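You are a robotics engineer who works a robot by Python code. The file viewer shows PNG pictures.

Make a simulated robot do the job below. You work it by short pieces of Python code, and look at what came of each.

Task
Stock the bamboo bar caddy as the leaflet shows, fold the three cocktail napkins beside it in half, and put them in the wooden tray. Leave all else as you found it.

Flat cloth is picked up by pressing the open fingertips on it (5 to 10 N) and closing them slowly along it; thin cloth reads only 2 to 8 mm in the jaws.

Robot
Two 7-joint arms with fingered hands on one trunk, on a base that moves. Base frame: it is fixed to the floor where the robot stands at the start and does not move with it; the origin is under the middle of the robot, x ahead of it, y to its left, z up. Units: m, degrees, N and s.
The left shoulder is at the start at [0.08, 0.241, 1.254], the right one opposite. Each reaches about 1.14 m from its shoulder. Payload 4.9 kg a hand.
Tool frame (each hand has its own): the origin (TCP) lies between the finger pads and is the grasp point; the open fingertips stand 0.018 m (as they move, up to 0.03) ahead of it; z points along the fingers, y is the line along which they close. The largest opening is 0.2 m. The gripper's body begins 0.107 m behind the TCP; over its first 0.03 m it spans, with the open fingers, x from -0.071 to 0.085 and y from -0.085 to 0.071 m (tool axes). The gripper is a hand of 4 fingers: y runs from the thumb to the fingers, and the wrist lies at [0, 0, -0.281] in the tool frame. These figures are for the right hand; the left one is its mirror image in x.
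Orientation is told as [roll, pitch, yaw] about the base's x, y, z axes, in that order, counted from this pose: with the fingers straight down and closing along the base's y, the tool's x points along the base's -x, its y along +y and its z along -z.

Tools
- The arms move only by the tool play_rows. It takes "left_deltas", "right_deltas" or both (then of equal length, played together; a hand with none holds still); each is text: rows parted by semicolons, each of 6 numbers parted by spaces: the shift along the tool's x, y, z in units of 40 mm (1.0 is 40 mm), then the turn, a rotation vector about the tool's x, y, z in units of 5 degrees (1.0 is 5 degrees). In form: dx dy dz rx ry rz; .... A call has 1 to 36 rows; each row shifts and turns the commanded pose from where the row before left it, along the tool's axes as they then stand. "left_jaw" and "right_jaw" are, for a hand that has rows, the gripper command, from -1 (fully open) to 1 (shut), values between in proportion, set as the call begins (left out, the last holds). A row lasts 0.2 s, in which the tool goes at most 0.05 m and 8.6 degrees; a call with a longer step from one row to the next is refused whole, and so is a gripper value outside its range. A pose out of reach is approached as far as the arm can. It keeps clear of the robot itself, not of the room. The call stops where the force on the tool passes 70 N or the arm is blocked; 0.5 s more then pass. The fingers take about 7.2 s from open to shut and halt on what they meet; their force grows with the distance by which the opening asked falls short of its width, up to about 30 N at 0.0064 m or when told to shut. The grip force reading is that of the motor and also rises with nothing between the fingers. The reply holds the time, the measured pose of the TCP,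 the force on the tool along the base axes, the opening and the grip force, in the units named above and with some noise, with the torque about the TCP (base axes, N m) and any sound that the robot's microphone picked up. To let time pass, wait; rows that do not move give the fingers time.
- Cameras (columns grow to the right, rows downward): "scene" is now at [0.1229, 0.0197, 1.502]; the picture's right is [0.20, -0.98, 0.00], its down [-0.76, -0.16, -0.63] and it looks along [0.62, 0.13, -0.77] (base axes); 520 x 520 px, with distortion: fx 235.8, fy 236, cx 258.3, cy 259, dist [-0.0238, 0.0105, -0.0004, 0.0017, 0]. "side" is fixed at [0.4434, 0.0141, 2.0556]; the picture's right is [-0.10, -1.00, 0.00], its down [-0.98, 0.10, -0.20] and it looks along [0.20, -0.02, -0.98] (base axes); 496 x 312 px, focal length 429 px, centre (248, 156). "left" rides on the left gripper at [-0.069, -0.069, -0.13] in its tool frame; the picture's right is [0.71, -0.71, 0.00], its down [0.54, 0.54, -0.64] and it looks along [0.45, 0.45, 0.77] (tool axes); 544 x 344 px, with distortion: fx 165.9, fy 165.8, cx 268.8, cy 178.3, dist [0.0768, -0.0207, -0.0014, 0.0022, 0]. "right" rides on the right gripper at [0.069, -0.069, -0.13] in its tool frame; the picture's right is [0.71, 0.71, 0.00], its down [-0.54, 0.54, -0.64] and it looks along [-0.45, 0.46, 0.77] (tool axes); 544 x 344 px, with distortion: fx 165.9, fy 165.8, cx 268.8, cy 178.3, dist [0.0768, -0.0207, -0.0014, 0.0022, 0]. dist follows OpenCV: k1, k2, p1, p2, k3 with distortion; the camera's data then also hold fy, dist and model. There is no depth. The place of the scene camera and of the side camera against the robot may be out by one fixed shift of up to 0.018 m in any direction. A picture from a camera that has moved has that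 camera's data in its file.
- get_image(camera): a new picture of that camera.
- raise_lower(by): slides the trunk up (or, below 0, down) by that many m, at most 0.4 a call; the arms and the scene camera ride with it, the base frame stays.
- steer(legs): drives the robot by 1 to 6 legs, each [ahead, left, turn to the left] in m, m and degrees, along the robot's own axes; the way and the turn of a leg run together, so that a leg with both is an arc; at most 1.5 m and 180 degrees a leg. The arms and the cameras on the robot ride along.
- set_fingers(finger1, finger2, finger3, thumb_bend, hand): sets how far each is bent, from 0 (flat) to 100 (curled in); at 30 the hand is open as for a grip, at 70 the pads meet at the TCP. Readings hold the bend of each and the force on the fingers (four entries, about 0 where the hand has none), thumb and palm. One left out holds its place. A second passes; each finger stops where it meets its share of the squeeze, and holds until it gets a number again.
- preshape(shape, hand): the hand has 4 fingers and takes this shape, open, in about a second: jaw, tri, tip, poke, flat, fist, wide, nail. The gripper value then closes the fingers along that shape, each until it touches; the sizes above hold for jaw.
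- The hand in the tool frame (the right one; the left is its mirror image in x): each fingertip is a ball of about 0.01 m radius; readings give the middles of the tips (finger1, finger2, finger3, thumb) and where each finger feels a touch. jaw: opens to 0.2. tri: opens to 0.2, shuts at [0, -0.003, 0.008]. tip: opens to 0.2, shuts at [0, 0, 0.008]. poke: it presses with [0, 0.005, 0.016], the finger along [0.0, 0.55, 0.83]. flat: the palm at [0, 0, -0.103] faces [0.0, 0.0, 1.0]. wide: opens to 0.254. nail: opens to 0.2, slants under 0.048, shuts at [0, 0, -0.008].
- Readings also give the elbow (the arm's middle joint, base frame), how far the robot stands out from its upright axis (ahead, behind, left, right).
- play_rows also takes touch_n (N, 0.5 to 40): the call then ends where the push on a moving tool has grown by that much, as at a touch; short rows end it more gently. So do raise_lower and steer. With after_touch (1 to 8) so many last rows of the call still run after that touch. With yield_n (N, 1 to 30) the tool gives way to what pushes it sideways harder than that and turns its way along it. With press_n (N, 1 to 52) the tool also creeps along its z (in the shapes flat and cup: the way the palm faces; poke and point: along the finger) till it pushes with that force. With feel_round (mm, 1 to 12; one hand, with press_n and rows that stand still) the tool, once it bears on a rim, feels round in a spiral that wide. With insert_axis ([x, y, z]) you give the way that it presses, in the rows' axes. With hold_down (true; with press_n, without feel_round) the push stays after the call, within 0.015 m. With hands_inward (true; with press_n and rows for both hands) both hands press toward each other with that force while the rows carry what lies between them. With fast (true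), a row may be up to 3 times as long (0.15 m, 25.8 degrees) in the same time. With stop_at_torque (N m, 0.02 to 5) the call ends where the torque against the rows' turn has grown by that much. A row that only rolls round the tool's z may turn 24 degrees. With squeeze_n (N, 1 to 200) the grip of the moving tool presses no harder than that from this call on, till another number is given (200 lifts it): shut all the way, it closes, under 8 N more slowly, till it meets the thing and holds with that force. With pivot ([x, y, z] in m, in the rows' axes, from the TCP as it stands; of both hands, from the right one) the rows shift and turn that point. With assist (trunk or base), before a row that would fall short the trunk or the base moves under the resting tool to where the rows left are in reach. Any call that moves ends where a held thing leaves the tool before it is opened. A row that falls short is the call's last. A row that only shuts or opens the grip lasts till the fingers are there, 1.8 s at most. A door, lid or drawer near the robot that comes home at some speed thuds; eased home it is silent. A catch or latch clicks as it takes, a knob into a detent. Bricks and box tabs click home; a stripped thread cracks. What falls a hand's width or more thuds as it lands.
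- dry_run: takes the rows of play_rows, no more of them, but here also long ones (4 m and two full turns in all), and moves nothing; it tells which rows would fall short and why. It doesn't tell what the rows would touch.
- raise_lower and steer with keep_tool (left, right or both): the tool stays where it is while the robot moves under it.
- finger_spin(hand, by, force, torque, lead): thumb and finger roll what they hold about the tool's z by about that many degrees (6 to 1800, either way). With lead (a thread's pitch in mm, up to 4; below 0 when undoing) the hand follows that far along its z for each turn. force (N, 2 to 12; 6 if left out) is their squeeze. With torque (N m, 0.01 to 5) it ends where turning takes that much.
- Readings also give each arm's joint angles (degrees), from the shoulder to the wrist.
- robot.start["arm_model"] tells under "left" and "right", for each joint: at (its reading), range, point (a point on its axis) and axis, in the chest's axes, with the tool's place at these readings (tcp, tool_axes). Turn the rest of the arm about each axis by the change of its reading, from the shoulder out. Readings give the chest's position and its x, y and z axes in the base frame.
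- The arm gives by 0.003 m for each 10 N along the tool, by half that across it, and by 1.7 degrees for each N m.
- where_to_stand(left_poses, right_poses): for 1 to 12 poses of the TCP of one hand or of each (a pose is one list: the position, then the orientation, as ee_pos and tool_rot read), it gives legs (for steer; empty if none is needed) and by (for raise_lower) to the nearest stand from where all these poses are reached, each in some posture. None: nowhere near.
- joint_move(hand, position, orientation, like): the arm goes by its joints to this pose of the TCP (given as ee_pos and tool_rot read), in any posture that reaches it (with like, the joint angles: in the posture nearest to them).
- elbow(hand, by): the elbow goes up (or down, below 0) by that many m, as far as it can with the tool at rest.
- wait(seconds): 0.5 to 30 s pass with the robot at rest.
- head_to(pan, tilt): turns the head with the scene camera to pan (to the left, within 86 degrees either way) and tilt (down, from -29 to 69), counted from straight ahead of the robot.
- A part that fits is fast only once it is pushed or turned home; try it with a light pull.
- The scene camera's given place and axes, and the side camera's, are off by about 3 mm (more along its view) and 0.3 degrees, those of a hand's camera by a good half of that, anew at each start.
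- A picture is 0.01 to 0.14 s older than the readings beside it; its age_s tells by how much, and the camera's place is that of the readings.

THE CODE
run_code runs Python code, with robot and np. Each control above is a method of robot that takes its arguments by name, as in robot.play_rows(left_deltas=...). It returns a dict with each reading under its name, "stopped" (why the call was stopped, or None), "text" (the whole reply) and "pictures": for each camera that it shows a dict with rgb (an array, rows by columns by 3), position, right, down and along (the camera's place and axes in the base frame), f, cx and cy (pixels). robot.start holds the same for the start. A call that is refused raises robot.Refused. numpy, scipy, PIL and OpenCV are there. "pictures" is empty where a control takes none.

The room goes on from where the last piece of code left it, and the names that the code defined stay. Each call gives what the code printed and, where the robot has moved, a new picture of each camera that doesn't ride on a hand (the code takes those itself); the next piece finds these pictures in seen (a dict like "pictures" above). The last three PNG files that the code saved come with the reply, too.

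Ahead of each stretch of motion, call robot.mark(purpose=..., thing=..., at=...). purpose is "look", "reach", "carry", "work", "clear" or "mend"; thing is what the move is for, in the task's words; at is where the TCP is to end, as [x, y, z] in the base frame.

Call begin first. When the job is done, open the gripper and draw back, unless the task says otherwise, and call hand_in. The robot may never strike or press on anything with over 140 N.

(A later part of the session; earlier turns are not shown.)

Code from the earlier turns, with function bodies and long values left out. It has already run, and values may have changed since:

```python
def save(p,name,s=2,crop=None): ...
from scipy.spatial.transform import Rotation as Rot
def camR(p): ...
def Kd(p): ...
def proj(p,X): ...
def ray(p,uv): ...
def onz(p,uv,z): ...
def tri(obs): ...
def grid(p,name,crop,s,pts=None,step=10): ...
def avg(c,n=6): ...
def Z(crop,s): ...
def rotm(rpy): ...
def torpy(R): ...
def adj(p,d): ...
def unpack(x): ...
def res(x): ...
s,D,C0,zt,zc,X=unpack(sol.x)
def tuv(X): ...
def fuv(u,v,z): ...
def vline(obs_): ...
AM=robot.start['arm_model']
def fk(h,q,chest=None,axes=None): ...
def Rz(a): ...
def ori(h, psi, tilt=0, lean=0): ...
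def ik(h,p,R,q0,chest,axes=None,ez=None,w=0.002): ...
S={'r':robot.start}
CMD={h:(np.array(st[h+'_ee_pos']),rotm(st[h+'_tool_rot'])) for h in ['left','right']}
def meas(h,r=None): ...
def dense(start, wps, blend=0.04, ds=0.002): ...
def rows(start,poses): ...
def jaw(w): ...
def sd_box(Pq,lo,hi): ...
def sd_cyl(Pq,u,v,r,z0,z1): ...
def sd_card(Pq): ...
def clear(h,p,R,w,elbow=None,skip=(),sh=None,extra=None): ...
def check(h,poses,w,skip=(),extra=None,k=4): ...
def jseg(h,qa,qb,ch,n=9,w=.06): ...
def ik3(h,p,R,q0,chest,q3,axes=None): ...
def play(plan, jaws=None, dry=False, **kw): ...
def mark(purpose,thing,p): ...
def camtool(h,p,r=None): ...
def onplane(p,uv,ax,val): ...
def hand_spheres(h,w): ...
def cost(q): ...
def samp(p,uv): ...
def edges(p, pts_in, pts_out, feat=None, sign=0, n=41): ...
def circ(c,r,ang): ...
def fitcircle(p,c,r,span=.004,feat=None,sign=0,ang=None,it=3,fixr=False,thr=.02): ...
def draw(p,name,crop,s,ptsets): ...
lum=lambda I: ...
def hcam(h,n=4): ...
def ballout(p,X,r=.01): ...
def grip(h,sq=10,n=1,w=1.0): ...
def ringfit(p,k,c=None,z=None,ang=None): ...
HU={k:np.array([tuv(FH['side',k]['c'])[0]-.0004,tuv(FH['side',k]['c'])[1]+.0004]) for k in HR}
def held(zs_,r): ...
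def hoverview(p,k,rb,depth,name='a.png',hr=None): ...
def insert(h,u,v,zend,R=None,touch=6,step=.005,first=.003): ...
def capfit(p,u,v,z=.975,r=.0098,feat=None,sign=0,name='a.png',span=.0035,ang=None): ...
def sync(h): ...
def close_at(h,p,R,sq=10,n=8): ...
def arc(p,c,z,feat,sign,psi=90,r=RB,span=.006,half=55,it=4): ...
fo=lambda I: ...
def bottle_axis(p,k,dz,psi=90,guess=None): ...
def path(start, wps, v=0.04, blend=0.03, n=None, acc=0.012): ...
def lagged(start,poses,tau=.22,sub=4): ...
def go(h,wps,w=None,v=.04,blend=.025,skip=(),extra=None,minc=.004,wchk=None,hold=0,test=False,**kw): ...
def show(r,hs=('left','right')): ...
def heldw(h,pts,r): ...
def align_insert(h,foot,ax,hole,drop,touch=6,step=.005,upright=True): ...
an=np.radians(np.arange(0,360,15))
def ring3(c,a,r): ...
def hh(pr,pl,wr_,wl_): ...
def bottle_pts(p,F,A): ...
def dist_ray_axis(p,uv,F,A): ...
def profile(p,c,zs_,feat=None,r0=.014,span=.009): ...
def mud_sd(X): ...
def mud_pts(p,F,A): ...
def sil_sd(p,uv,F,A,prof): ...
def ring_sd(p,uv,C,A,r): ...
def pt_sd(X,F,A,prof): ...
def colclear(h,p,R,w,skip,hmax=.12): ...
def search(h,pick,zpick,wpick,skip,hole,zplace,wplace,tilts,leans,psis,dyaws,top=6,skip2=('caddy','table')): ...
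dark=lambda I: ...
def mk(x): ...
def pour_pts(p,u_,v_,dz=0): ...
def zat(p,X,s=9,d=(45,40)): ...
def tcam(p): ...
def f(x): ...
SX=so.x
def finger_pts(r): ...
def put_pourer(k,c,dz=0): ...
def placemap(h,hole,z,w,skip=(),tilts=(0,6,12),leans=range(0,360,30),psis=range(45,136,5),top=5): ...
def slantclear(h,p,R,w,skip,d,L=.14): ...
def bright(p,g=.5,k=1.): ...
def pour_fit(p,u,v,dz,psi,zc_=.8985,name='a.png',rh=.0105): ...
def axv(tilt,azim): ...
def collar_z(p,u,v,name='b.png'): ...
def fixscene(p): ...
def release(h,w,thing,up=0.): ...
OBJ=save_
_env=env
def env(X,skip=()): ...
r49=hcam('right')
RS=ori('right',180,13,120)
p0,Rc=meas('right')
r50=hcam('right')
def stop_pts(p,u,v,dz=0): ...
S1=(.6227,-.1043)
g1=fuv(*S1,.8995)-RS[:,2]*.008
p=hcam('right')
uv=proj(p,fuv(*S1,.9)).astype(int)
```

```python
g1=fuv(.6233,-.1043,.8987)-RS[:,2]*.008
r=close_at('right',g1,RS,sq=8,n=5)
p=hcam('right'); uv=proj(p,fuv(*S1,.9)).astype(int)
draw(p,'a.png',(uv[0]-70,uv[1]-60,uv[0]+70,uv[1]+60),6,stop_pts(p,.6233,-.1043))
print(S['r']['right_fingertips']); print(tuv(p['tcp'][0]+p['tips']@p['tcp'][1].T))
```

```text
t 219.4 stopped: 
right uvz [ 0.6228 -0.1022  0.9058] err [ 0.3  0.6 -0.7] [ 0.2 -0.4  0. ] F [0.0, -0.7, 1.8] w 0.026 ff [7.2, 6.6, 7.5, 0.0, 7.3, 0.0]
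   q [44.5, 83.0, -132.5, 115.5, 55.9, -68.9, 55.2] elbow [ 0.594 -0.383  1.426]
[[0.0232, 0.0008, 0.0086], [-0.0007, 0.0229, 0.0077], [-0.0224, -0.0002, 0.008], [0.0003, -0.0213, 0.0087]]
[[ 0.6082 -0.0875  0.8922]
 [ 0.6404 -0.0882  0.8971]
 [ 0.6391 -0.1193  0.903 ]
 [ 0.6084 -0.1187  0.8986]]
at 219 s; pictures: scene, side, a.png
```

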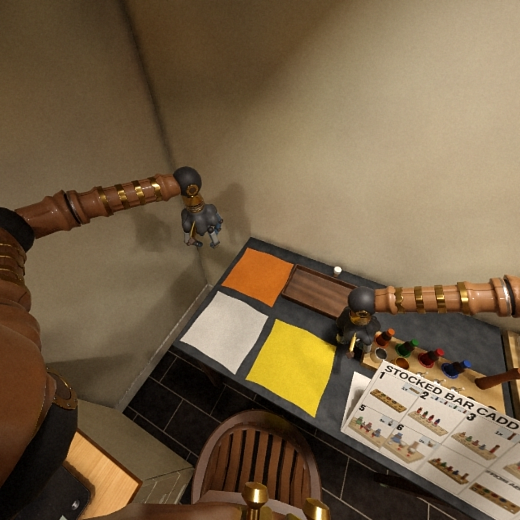

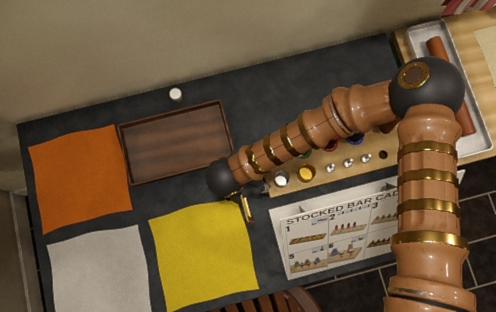

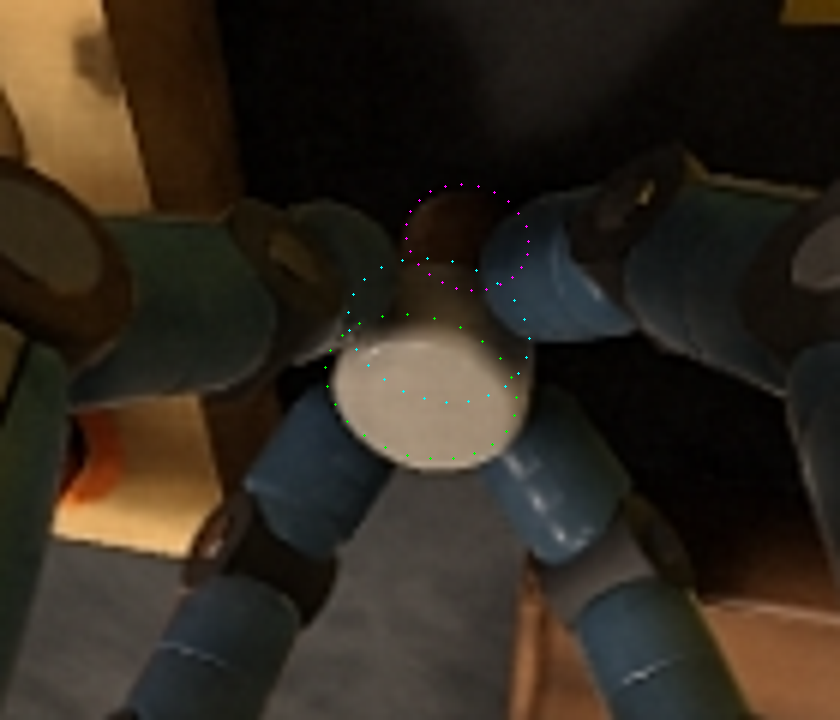

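```python
OBJ.pop('stop1',None)
sync('right'); p0,R0_=CMD['right']
cS=tuv(p0+R0_@np.array(S['r']['right_fingertips']).mean(0)); print(cS)
foot0=fuv(cS[0],cS[1],.862); footT=R0_.T@(foot0-p0); axT=R0_.T@np.array([0,0,1.])
ex=heldw('right',[foot0+[0,0,.012],foot0+[0,0,.025]],.012)
for dy in (80,85,90,95,100):
    R1=Rz(dy)@R0_; pe=fuv(*HU['s1'],.875)-R1@footT
    print(dy,colclear('right',pe,R1,.04,['caddy','table'],.15))
R1=Rz(90)@R0_
ph=fuv(*HU['s1'],.8975+.014)-R1@footT
top=1.075
wps=[(p0+[0,0,.03],R0_,.02),(p0+[0,0,.135]+fuv(-.01,.005,0),R0_,.035),(fuv(.59,-.30,top),Rz(50)@R0_,.04),(np.r_[ph[:2],top-.01],R1,.035),(ph+[0,0,.05],R1,.02),(ph,R1,.011)]
ps=go('right',wps,extra=ex,test=True,skip=['table'])
print(tuv(ph))
```

```text
[ 0.624  -0.1034  0.8977]
80 (np.float64(2.4), 'card')
85 (np.float64(2.8), 'card')
90 (np.float64(3.8), 'card')
95 (np.float64(5.4), 'card')
100 (np.float64(0.0), 'mud')
27 rows; clearance [('card', 4), ('mud', 12), ('caddy', 14), ('steel', 18), ('tray', 20)]
every row is in reach
right fingertips at the last pose, as now bent (base frame): [[0.641, -0.395, 0.941], [0.635, -0.363, 0.945], [0.667, -0.359, 0.951], [0.672, -0.39, 0.948]]
[ 0.5828 -0.4785  0.9553]
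at 219 s; pictures: scene, side
```

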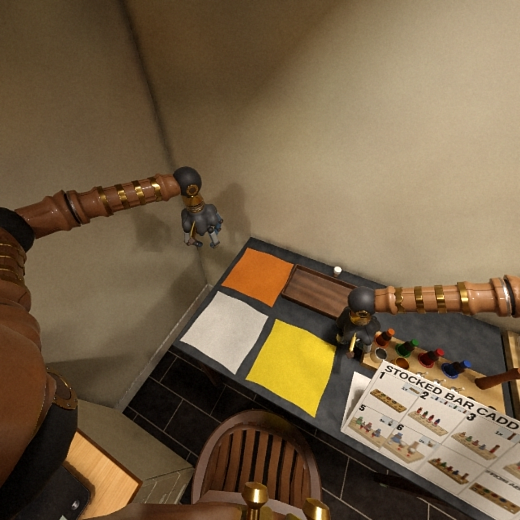

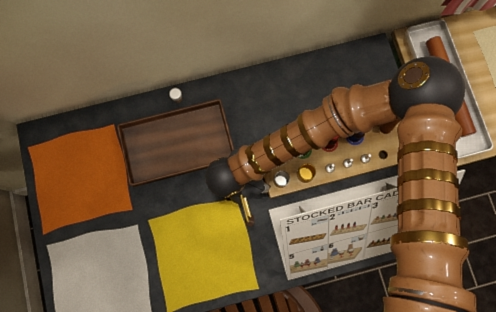

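```python
p=hcam('right',8); pb=bright(p,.45)
def ring(c,ax,r,ang):
    e1=np.cross(ax,[0,0,1.]) if abs(ax[2])<.9 else np.cross(ax,[0,1.,0]); e1/=np.linalg.norm(e1); e2=np.cross(ax,e1)
    return c+r*(np.cos(ang)[:,None]*e1+np.sin(ang)[:,None]*e2)
def stop_model(p,ctop,ax,rc=.0155,rk=.0115,L=.0435,hc=.0146):
    return [proj(p,ring(ctop,ax,rc,an)),proj(p,ring(ctop-hc*ax,ax,rc,an)),proj(p,ring(ctop-L*ax,ax,rk,an))]
uv=proj(p,fuv(*S1,.9)).astype(int); cr=(uv[0]-35,uv[1]-35,uv[0]+35,uv[1]+30)
grid(pb,'a.png',cr,14,step=5)
ax=axv(4.5,100); ct=fuv(.6245,-.1028,.9045)
draw(pb,'b.png',cr,14,stop_model(p,ct,ax)); PS1=p
```

```text
at 219 s; pictures: a.png, b.png
```

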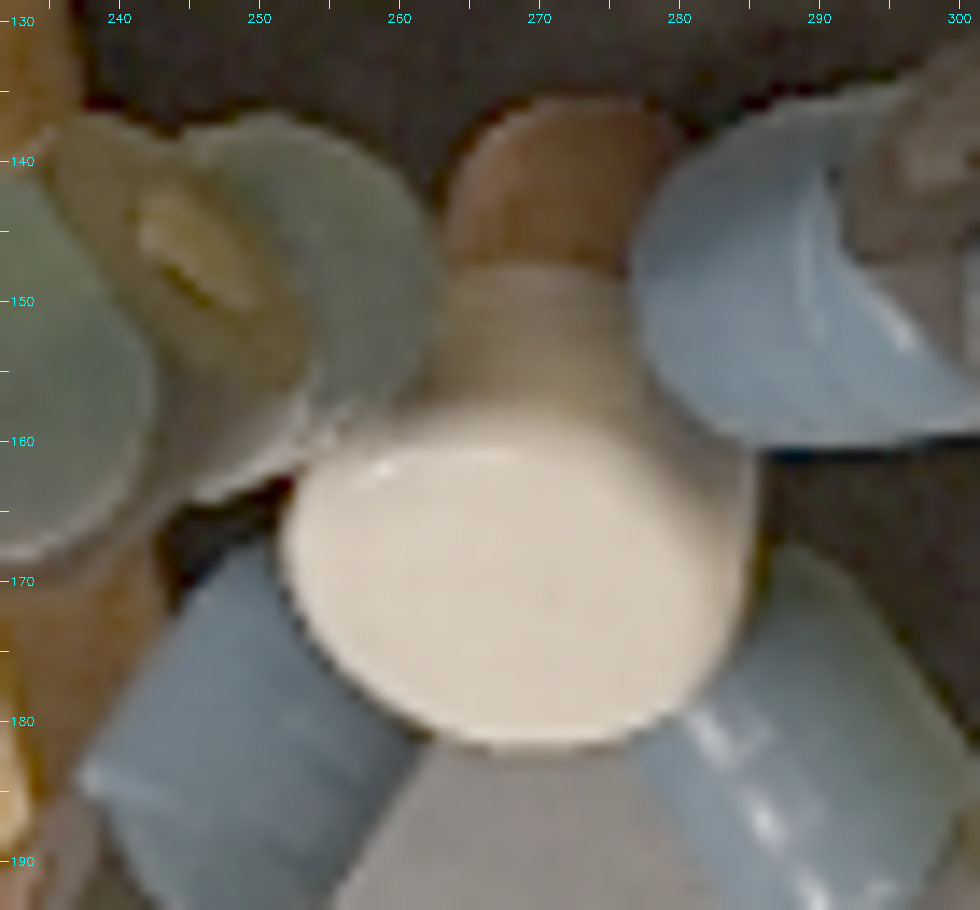

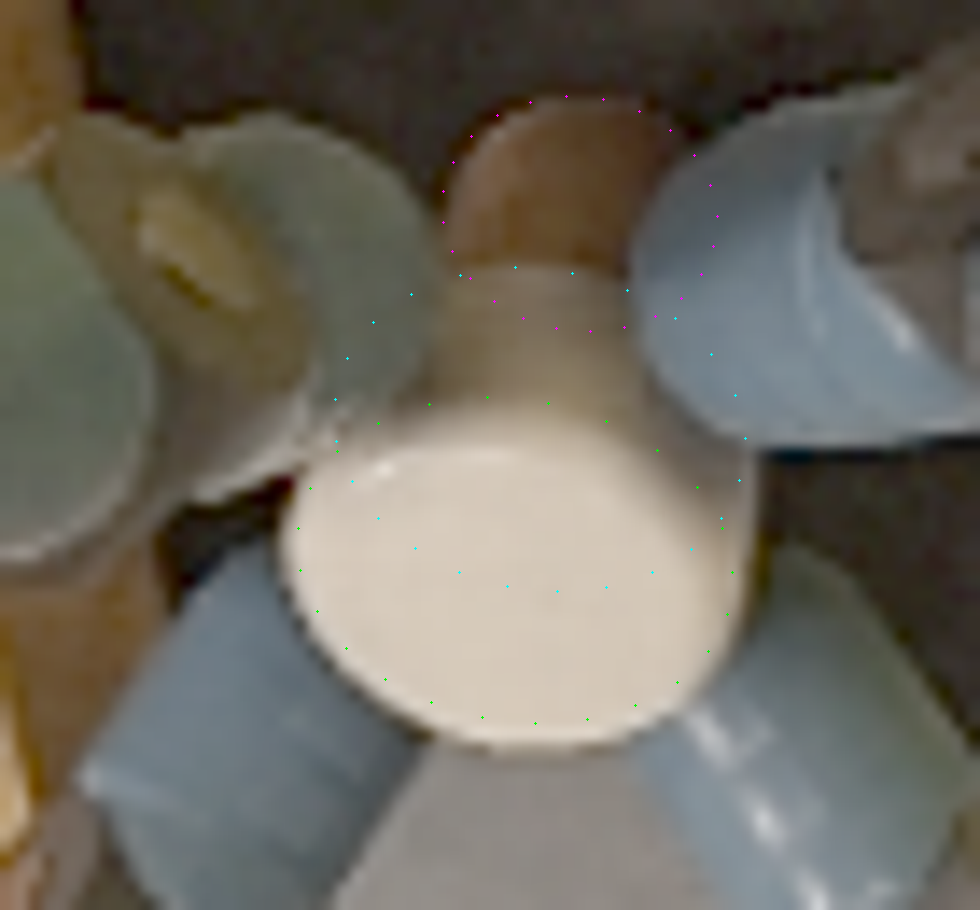

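```python
ax=axv(4.5,100); ct=fuv(.6250,-.1027,.9055); foot0=ct-.0435*ax
footT=R0_.T@(foot0-p0); axT=R0_.T@ax
def upr(ax):
    a=np.cross(ax,[0,0,1.]); return Rot.from_rotvec(a/max(np.linalg.norm(a),1e-9)*np.arccos(min(1,ax[2]))).as_matrix()
Ru=upr(ax)@R0_
for dy in (75,80,85,90,95):
    R1=Rz(dy)@Ru; pe=fuv(*HU['s1'],.875)-R1@footT
    sp=hand_spheres('right',.04); X=pe+sp[:,:3]@R1.T; hs=np.arange(0,.151,.01)
    XX=(X[None]+hs[:,None,None]*np.array([0,0,1.])).reshape(-1,3); rr=np.tile(sp[:,3],len(hs))
    d={k:round((v-rr).min()*1e3,1) for k,v in env(XX,['table']).items()}
    print(dy,sorted(d.items(),key=lambda x:x[1])[:5])
R1=Rz(87)@Ru
ph=fuv(*HU['s1'],.8975+.014)-R1@footT
wps=[(p0+[0,0,.03],R0_,.02),(p0+[0,0,.135]+fuv(-.01,.005,0),R0_,.035),(fuv(.59,-.30,top),Rz(50)@Ru,.04),(np.r_[ph[:2],top-.01],R1,.035),(ph+[0,0,.05],R1,.02),(ph,R1,.011)]
ps=go('right',wps,extra=ex,test=True,skip=['table'])
```

```text
75 [('caddy', np.float64(-1.3)), ('mud', np.float64(4.4)), ('poC', np.float64(7.2)), ('card', np.float64(10.5)), ('blue_c', np.float64(11.8))]
80 [('caddy', np.float64(-1.3)), ('mud', np.float64(3.0)), ('blue_c', np.float64(9.8)), ('poC', np.float64(10.5)), ('card', np.float64(11.6))]
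85 [('caddy', np.float64(-1.3)), ('mud', np.float64(2.1)), ('blue_c', np.float64(8.8)), ('card', np.float64(12.0)), ('blue', np.float64(12.8))]
90 [('caddy', np.float64(-1.3)), ('mud', np.float64(1.8)), ('blue_c', np.float64(9.1)), ('blue', np.float64(12.9)), ('card', np.float64(13.0))]
95 [('caddy', np.float64(-1.3)), ('mud', np.float64(-0.1)), ('blue_c', np.float64(10.6)), ('blue', np.float64(13.8)), ('blue_s', np.float64(14.3))]
26 rows; clearance [('mud', 12), ('card', 12), ('caddy', 14), ('steel', 18), ('tray', 20)]
every row is in reach
right fingertips at the last pose, as now bent (base frame): [[0.64, -0.396, 0.942], [0.636, -0.364, 0.946], [0.668, -0.361, 0.95], [0.671, -0.392, 0.946]]
at 219 s; pictures: scene, side
```

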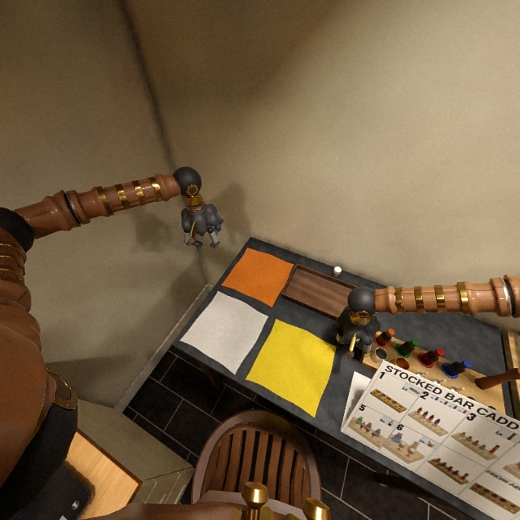

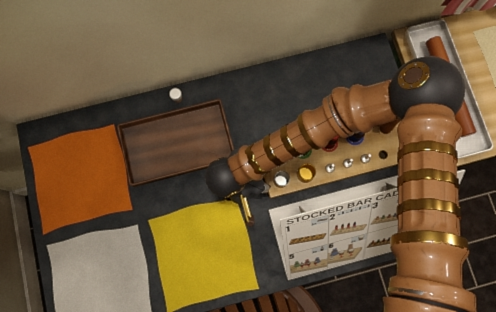

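```python
def colall(h,pe,R1,w,skip,hmax=.15):
    sp=hand_spheres(h,w); X=pe+sp[:,:3]@R1.T; hs=np.arange(0,hmax+.001,.01)
    XX=(X[None]+hs[:,None,None]*np.array([0,0,1.])).reshape(-1,3); rr=np.tile(sp[:,3],len(hs))
    d={k:round(float((v-rr).min()*1e3),1) for k,v in env(XX,skip).items()}
    return sorted(d.items(),key=lambda x:x[1])
res=[]
for dy in range(70,96,5):
  for t in (1,2):
    for l in range(0,360,30):
        R1=upr(axv(t,l)).T@Rz(dy)@Ru; pe=fuv(*HU['s1'],.877)-R1@footT
        c=colall('right',pe,R1,.04,['table','caddy']); res.append((c[0][1],dy,t,l,c[:4]))
res.sort(key=lambda x:-x[0])
for x in res[:4]: print(x)
for x in [x for x in res if x[2]==1][:2]: print(x)
```

```text
(7.8, 90, 2, 150, [('mud', 7.8), ('card', 8.3), ('blue_c', 10.9), ('blue', 15.1)])
(7.4, 90, 2, 180, [('mud', 7.4), ('card', 7.6), ('blue_c', 12.2), ('blue', 16.5)])
(7.3, 75, 1, 180, [('mud', 7.3), ('card', 7.7), ('poC', 8.1), ('blue_c', 12.8)])
(7.3, 80, 2, 120, [('mud', 7.3), ('blue_c', 8.6), ('card', 8.8), ('poC', 10.1)])
(7.3, 75, 1, 180, [('mud', 7.3), ('card', 7.7), ('poC', 8.1), ('blue_c', 12.8)])
(7.2, 75, 1, 150, [('mud', 7.2), ('poC', 7.7), ('card', 8.0), ('blue_c', 11.9)])
at 219 s; pictures: none, as the robot has not moved
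```

```python
R1=upr(axv(1.5,165)).T@Rz(82)@Ru
print(colall('right',fuv(*HU['s1'],.877)-R1@footT,R1,.04,['table','caddy'])[:5])
ph=fuv(*HU['s1'],.8975+.014)-R1@footT
wps=[(p0+[0,0,.03],R0_,.02),(p0+[0,0,.135]+fuv(-.01,.005,0),R0_,.035),(fuv(.59,-.30,top),Rz(50)@Ru,.04),(np.r_[ph[:2],top-.01],R1,.035),(ph+[0,0,.05],R1,.02),(ph,R1,.011)]
mark('carry','stopper',ph-[0,0,.035])
r=go('right',wps,extra=ex,skip=['table'])
p=hcam('right',8); pb=bright(p,.55); pp,RR=p['tcp']
f_=pp+RR@footT; a_=RR@axT; print('foot',tuv(f_),a_)
uv=proj(p,f_).astype(int); cr=(uv[0]-35,uv[1]-30,uv[0]+35,uv[1]+45)
draw(pb,'a.png',cr,13,stop_model(p,f_+.0435*a_,a_,rc=.0163,rk=.011)+[proj(p,circ(fuv(*HU['s1'],.8985),.013,an))]); save(p,'b.png',2)
```

```text
[('mud', 7.0), ('card', 7.7), ('blue_c', 10.6), ('poC', 12.5), ('blue', 15.3)]
26 rows; clearance [('card', 8), ('caddy', 14), ('steel', 18), ('mud', 19), ('tray', 20)]
t 225.8 stopped: 
right uvz [ 0.5818 -0.4794  0.9541] err [-0.2 -0.4 -1.2] [-0.  -0.   0.3] F [1.2, -1.1, 1.3] w 0.0262 ff [7.5, 6.0, 7.5, 0.0, 8.0, 0.0]
   q [96.6, 98.6, -138.4, 115.1, 70.9, -32.6, -87.1] elbow [ 0.289 -0.631  1.542]
foot [ 0.5837 -0.4775  0.9103] [-0.026   0.0013  0.9997]
at 226 s; pictures: scene, side, a.png, b.png
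```

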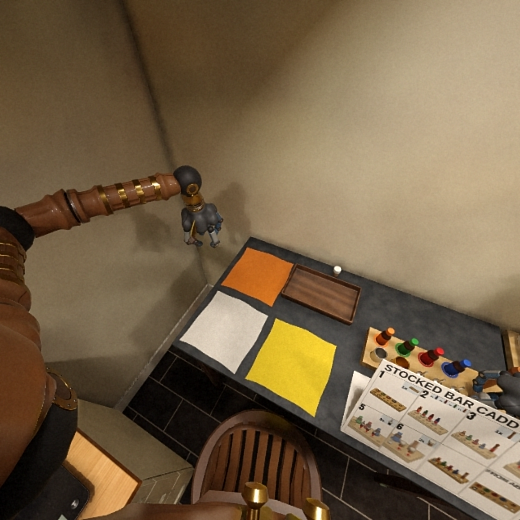

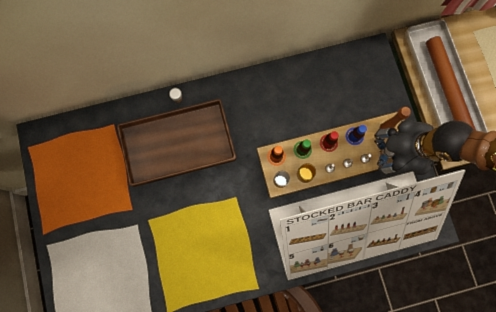

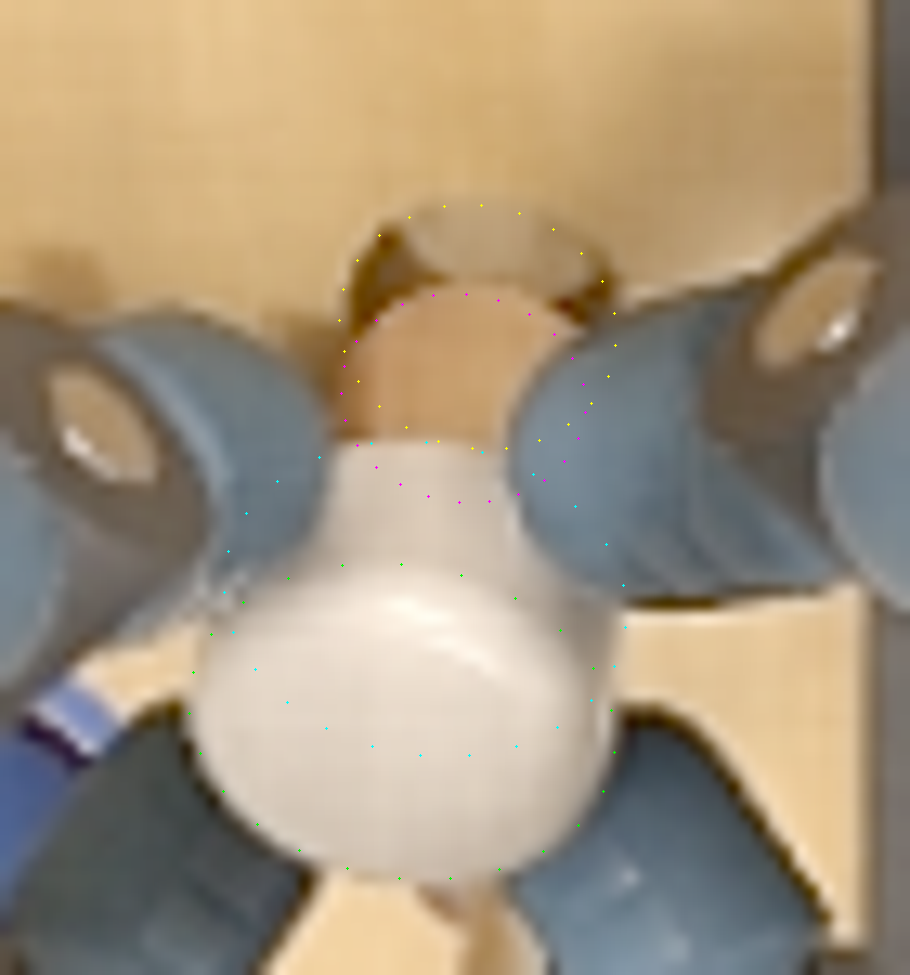

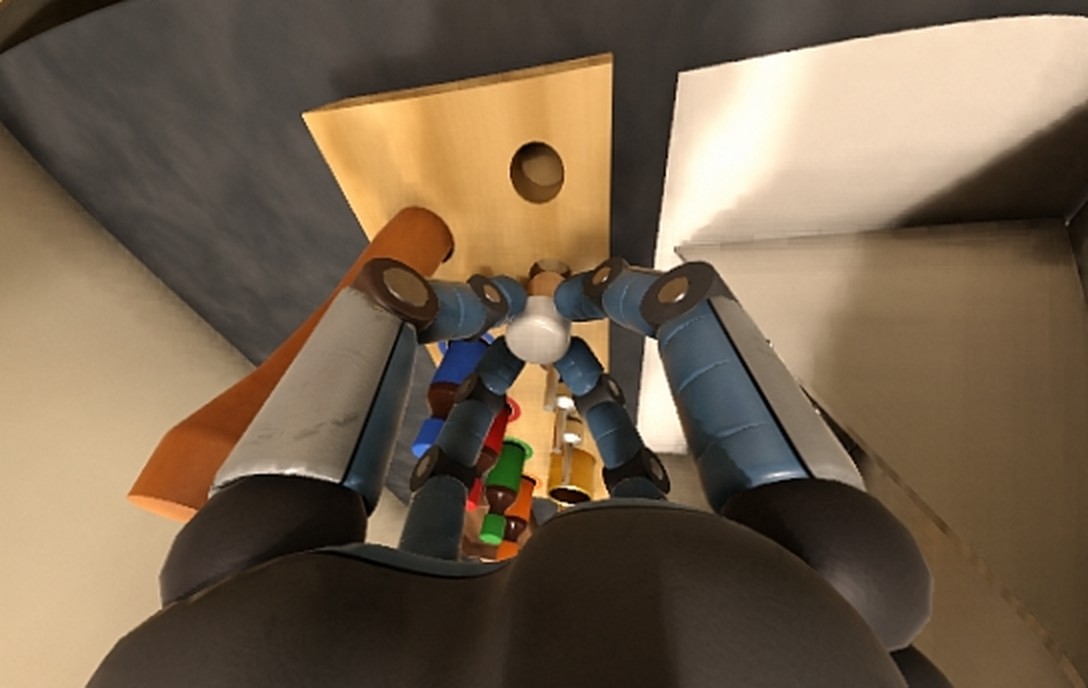

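```python
fh=fitcircle(pb,fuv(*HU['s2'],.8985),.0135,.003,feat=lum,sign=1,thr=.008); print('s2',tuv(fh['c']),fh['r'] if 'r' in fh else fh.keys(),fh['n'],fh['rms'])
r=align_insert('right',f_,a_,(.5839,-.4773),.037,touch=5,step=.004,upright=False)
print(r['right_finger forces'])
p=hcam('right',6); pb=bright(p,.55); pp,RR=p['tcp']
f_=pp+RR@footT; a_=RR@axT; print('foot',tuv(f_),a_)
uv=proj(p,f_).astype(int); cr=(uv[0]-35,uv[1]-30,uv[0]+35,uv[1]+45)
draw(pb,'a.png',cr,13,stop_model(p,f_+.0435*a_,a_,rc=.0163,rk=.011)+[proj(p,circ(fuv(*HU['s1'],.8985),.013,an))]); save(p,'b.png',2)
```

```text
s2 [ 0.5827 -0.5341  0.8985] 0.013078355732846231 48 9.421244373185432e-05
t 228.8 stopped: stopped in row 12 (right hand): the force on the tool changed by as much as was asked; the
right uvz [ 0.5827 -0.4794  0.9215] err [0. 0. 0.] [0. 0. 0.] F [-0.3, -0.5, 3.3] w 0.0268 ff [8.7, 6.0, 7.9, 0.0, 8.5, 0.1]
   q [95.7, 95.1, -139.9, 111.9, 68.9, -32.1, -87.5] elbow [ 0.295 -0.631  1.513]
went down 0.03259999999999996 foot z 0.8776570234224773
[8.7, 6.0, 7.9, 0.0, 8.5, 0.1]
foot [ 0.5844 -0.4774  0.8777] [-0.0223 -0.      0.9998]
at 229 s; pictures: scene, side, a.png, b.png
```

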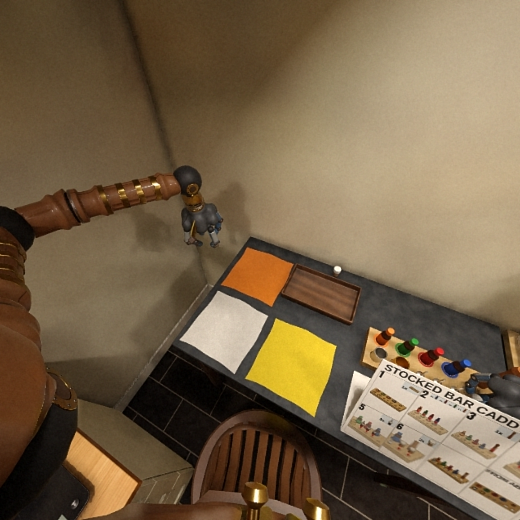

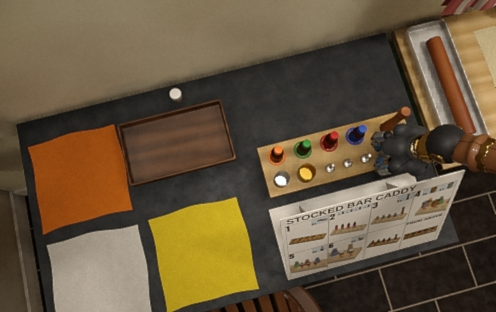

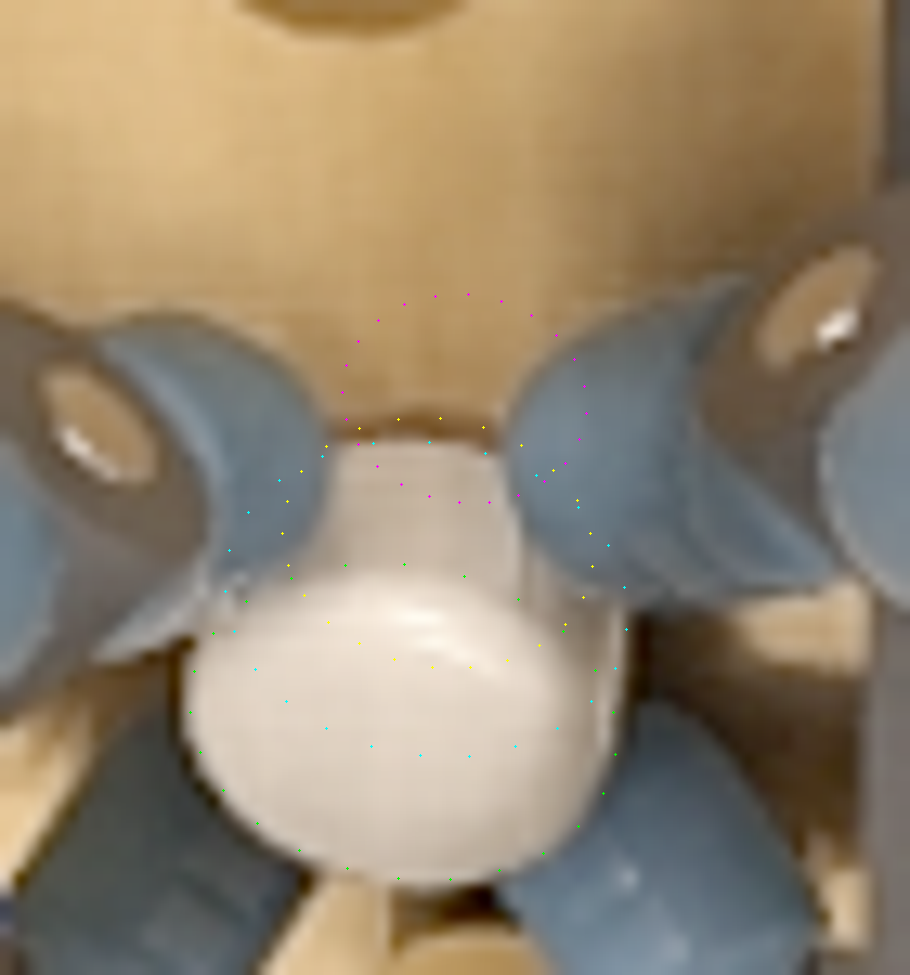

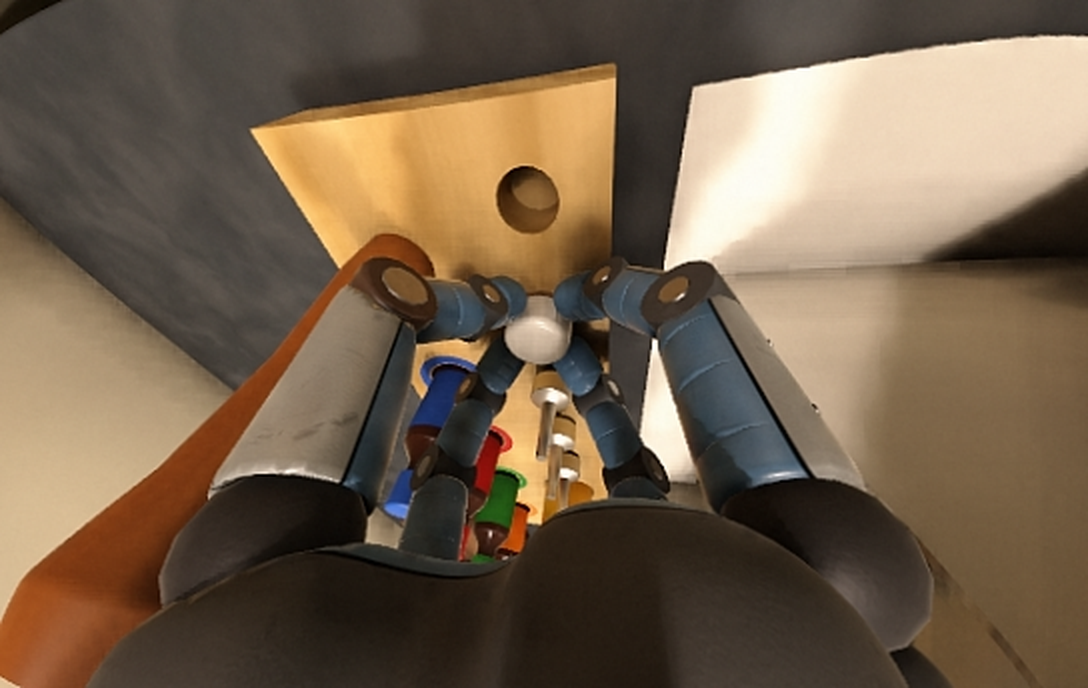

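```python
r=release('right',.042,'stopper',up=.002)
p=hcam('right',6); pb=bright(p,.55)
f_=fuv(*HU['s1'],.872); a_=np.array([0,0,1.])
uv=proj(p,f_).astype(int); cr=(uv[0]-35,uv[1]-20,uv[0]+35,uv[1]+50)
draw(pb,'a.png',cr,13,stop_model(p,f_+.0435*a_,a_,rc=.0163,rk=.011)[:2]+[proj(p,circ(fuv(*HU['s1'],.8985),.013,an))])
OBJ['stopA']=[.584,-.4772,.0165,.917]
HU['s2']=np.array([.5832,-.5336])
res=[]
for ps_ in list(range(70,121,5))+list(range(250,311,5)):
  for t in (4,6,8,10):
    for l in range(140,241,15):
        R1=ori('right',ps_,t,l); pe=fuv(*HU['s2'],.913)-R1[:,2]*.008
        c=colall('right',pe,R1,.042,['table','caddy']); res.append((c[0][1],ps_,t,l,c[:3]))
res.sort(key=lambda x:-x[0])
for x in [x for x in res if x[1]<200][:5]: print(x)
for x in [x for x in res if x[1]>200][:8]: print(x)
res=[]
for ps_ in list(range(250,311,10)):
  for t in (6,8,10,12):
    for l in range(150,231,10):
        R1=ori('right',ps_,t,l); pe=fuv(.8985,.035,.8995)-R1[:,2]*.008
        c=colall('right',pe,R1,.045,['table','stop2']); res.append((c[0][1],ps_,t,l,c[:3]))
res.sort(key=lambda x:-x[0])
for x in res[:10]: print(x)
print(AM['right']['range'])
```

```text
released 0.0414 [1.9, 0.0, 0.1, 0.0, 0.0, 0.0] [-0.2, -0.3, 3.5]
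(9.8, 95, 10, 215, [('card', 9.8), ('mud', 10.1), ('stopA', 10.8)])
(8.4, 100, 10, 230, [('stopA', 8.4), ('mud', 9.9), ('card', 14.3)])
(8.1, 95, 8, 185, [('mud', 8.1), ('stopA', 9.6), ('card', 10.2)])
(7.9, 100, 10, 215, [('stopA', 7.9), ('card', 10.4), ('mud', 12.4)])
(7.8, 95, 8, 200, [('mud', 7.8), ('stopA', 10.0), ('card', 11.2)])
(9.8, 275, 10, 215, [('card', 9.8), ('mud', 10.1), ('stopA', 10.8)])
(8.4, 280, 10, 230, [('stopA', 8.4), ('mud', 9.9), ('card', 14.3)])
(8.1, 275, 8, 185, [('mud', 8.1), ('stopA', 9.6), ('card', 10.2)])
(7.9, 280, 10, 215, [('stopA', 7.9), ('card', 10.4), ('mud', 12.4)])
(7.8, 275, 8, 200, [('mud', 7.8), ('stopA', 10.0), ('card', 11.2)])
(7.7, 270, 10, 155, [('card', 7.7), ('mud', 8.1), ('stopA', 11.7)])
(7.5, 280, 8, 215, [('stopA', 7.5), ('mud', 7.9), ('card', 13.9)])
(7.3, 275, 10, 200, [('card', 7.3), ('stopA', 10.2), ('mud', 12.5)])
(4.1, 270, 10, 180, [('tray', 4.1), ('wall', 4.6), ('caddy', 188.7)])
(3.5, 270, 10, 170, [('tray', 3.5), ('wall', 4.3), ('caddy', 190.2)])
(3.5, 270, 10, 190, [('tray', 3.5), ('wall', 4.3), ('caddy', 187.5)])
(3.0, 270, 10, 160, [('tray', 3.0), ('wall', 3.7), ('caddy', 191.9)])
(3.0, 270, 10, 200, [('tray', 3.0), ('wall', 3.7), ('caddy', 186.7)])
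(2.9, 270, 12, 180, [('tray', 2.9), ('wall', 7.0), ('caddy', 187.0)])
(2.8, 270, 10, 150, [('wall', 2.8), ('tray', 2.8), ('caddy', 193.9)])
(2.8, 270, 10, 210, [('wall', 2.8), ('tray', 2.8), ('caddy', 186.1)])
(2.4, 270, 8, 180, [('wall', 2.4), ('tray', 5.3), ('caddy', 190.5)])
(2.2, 270, 12, 170, [('tray', 2.2), ('wall', 6.5), ('caddy', 188.7)])
[[-107.0, 107.0], [-66.0, 124.0], [-147.0, 147.0], [2.0, 147.0], [-164.0, 164.0], [-115.0, 115.0], [-172.0, 172.0]]
at 231 s; pictures: scene, side, a.png
```

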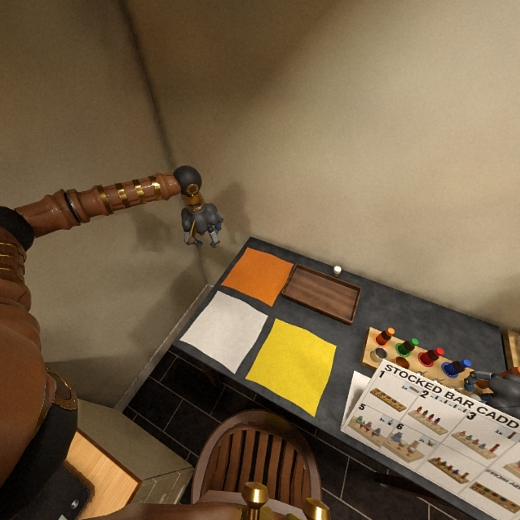

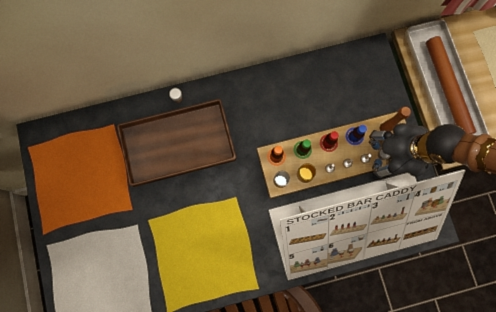

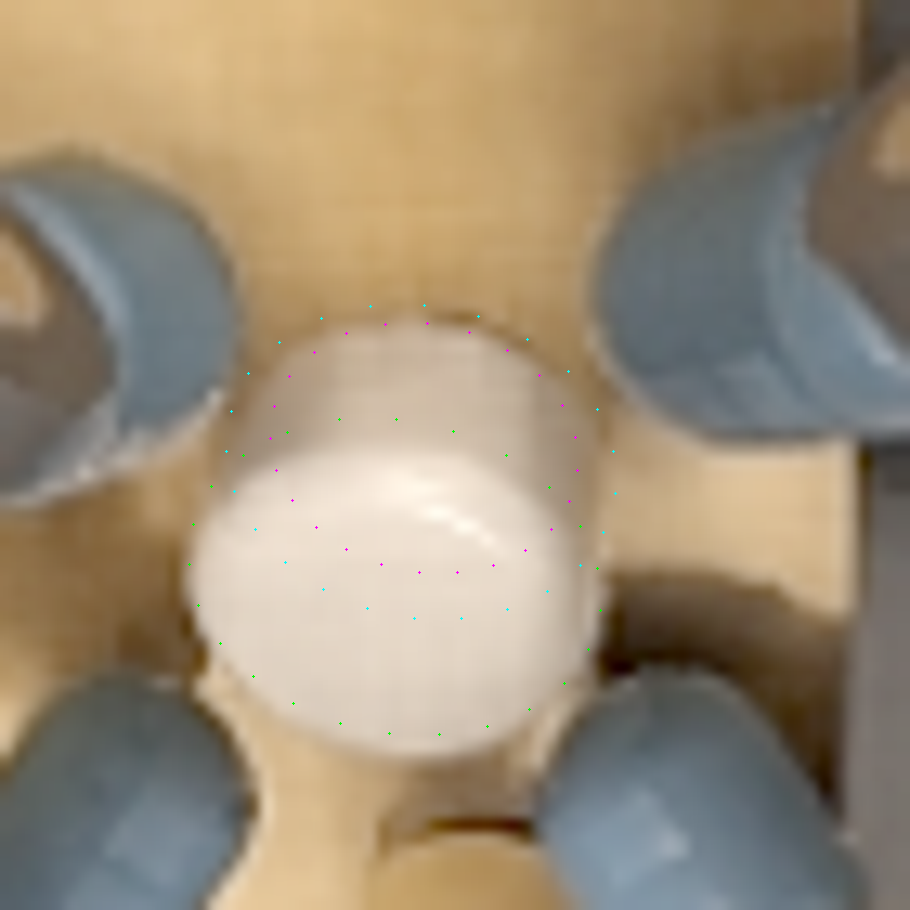

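```python
r=S['r']; print([k for k in r.keys() if 'chest' in k])
chest=np.array(r['chest']) if 'chest' in r else None
for k in r:
    if 'chest' in k: print(k,r[k])
sd=avg('side',8); sd=dict(C0['side'],rgb=sd['rgb'])
uv=proj(sd,fuv(.8985,.035,.9)).astype(int); cr=(uv[0]-20,uv[1]-20,uv[0]+20,uv[1]+20)
draw(sd,'a.png',cr,20,[proj(sd,circ(fuv(.8985,.035,.9055),.016,an))])
RS2=ori('right',270,10,186); g2=fuv(.8985,.035,.8995)-RS2[:,2]*.008
sync('right'); pa,Ra=CMD['right']
h2=g2+fuv(-.006,0,.05)
wps=[(pa+[0,0,.05],Ra,.02),(pa+[0,0,.135],Ra,.03),(fuv(.64,-.36,1.075),Ra,.045),(fuv(.84,-.02,1.04),RS2,.045),(h2+fuv(-.01,0,.035),RS2,.025),(h2,RS2,.012)]
ps=go('right',wps,wchk=.045,test=True,skip=['table','caddy'])
```

```text
['chest position', 'chest axes']
chest position [0.0561, 0.0285, 1.505]
chest axes [[0.9107, 0.4131, -0.0031], [-0.4131, 0.9107, 0.0008], [0.0032, 0.0006, 1.0]]
25 rows; clearance [('stopA', 5), ('mud', 6), ('blue_c', 9), ('card', 9), ('wall', 10)]
every row is in reach
right fingertips at the last pose, as now bent (base frame): [[0.858, 0.151, 0.946], [0.853, 0.196, 0.947], [0.895, 0.203, 0.954], [0.901, 0.16, 0.954]]
at 231 s; pictures: scene, side, a.png
```

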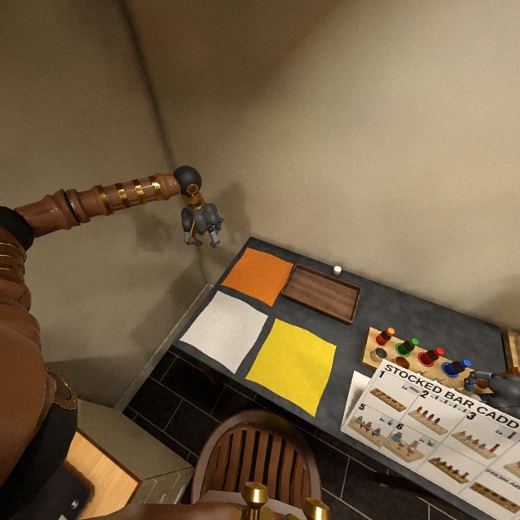

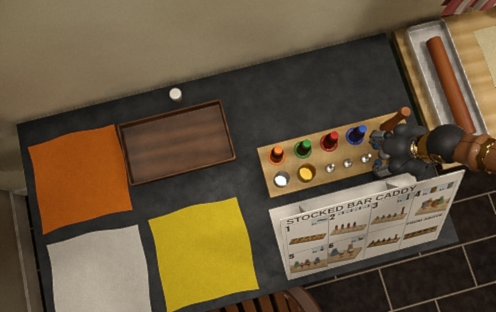

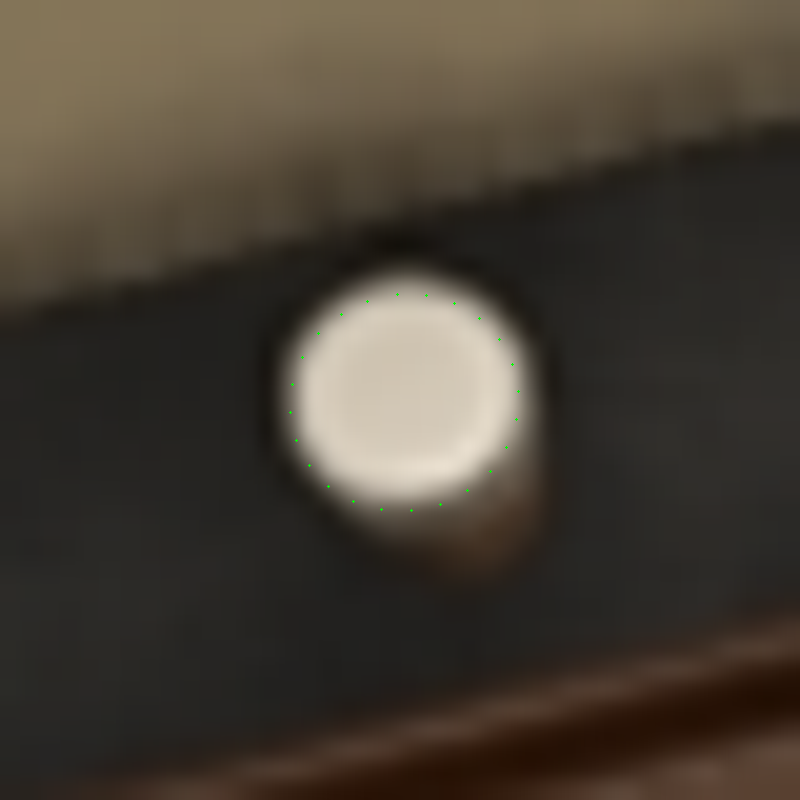

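```python
r=S['r']; ch,chx=r['chest position'],r['chest axes']; q0=np.array(r['right_joint angles'])
for nm,pp,RR in [('pick',g2,RS2),('place',fuv(*HU['s2'],.921),ori('right',275,8,190)),('place hi',fuv(*HU['s2'],1.06),ori('right',275,8,190))]:
    q,e,pts=ik('right',pp,RR,q0,ch,chx); print(nm,q.round(0),round(e,4),tuv(pts[3]).round(3))
S2=(.8995,.0345); g2=fuv(*S2,.8995)-RS2[:,2]*.008; h2=g2+fuv(-.006,0,.045)
wps=[(pa+[0,0,.05],Ra,.02),(pa+[0,0,.135],Ra,.03),(fuv(.64,-.36,1.075),Ra,.045),(fuv(.84,-.02,1.04),RS2,.045),(h2+fuv(-.01,0,.035),RS2,.025),(h2,RS2,.012)]
mark('reach','stopper',g2)
r=go('right',wps,w=jaw(.045),wchk=.045,skip=['table','caddy'])
p=hcam('right',8); uv=proj(p,fuv(*S2,.9)).astype(int)
draw(bright(p,.7),'a.png',(uv[0]-50,uv[1]-45,uv[0]+50,uv[1]+45),9,stop_pts(p,*S2)); save(p,'b.png',2)
```

```text
pick [  26.   80. -122.   67.   83.  -51.  -71.] 0.0 [ 0.631 -0.244  1.407]
place [  93.   98. -143.  107.   75.  -30. -105.] 0.0 [ 0.313 -0.628  1.531]
place hi [ 101.  109. -131.  117.   87.  -38. -114.] 0.0 [ 0.258 -0.623  1.626]
25 rows; clearance [('stopA', 5), ('mud', 6), ('card', 9), ('blue_c', 9), ('wall', 9)]
t 236.8 stopped: 
right uvz [0.8943 0.0329 0.953 ] err [ 2.4 -1.   0.6] [0.1 0.1 0.1] F [0.4, -1.6, 2.4] w 0.0442 ff [0.0, 0.0, 0.0, 0.0, 0.1, 0.0]
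   q [30.3, 82.9, -117.7, 75.1, 79.7, -56.0, -67.9] elbow [ 0.631 -0.274  1.431]
at 237 s; pictures: scene, side, a.png, b.png
```

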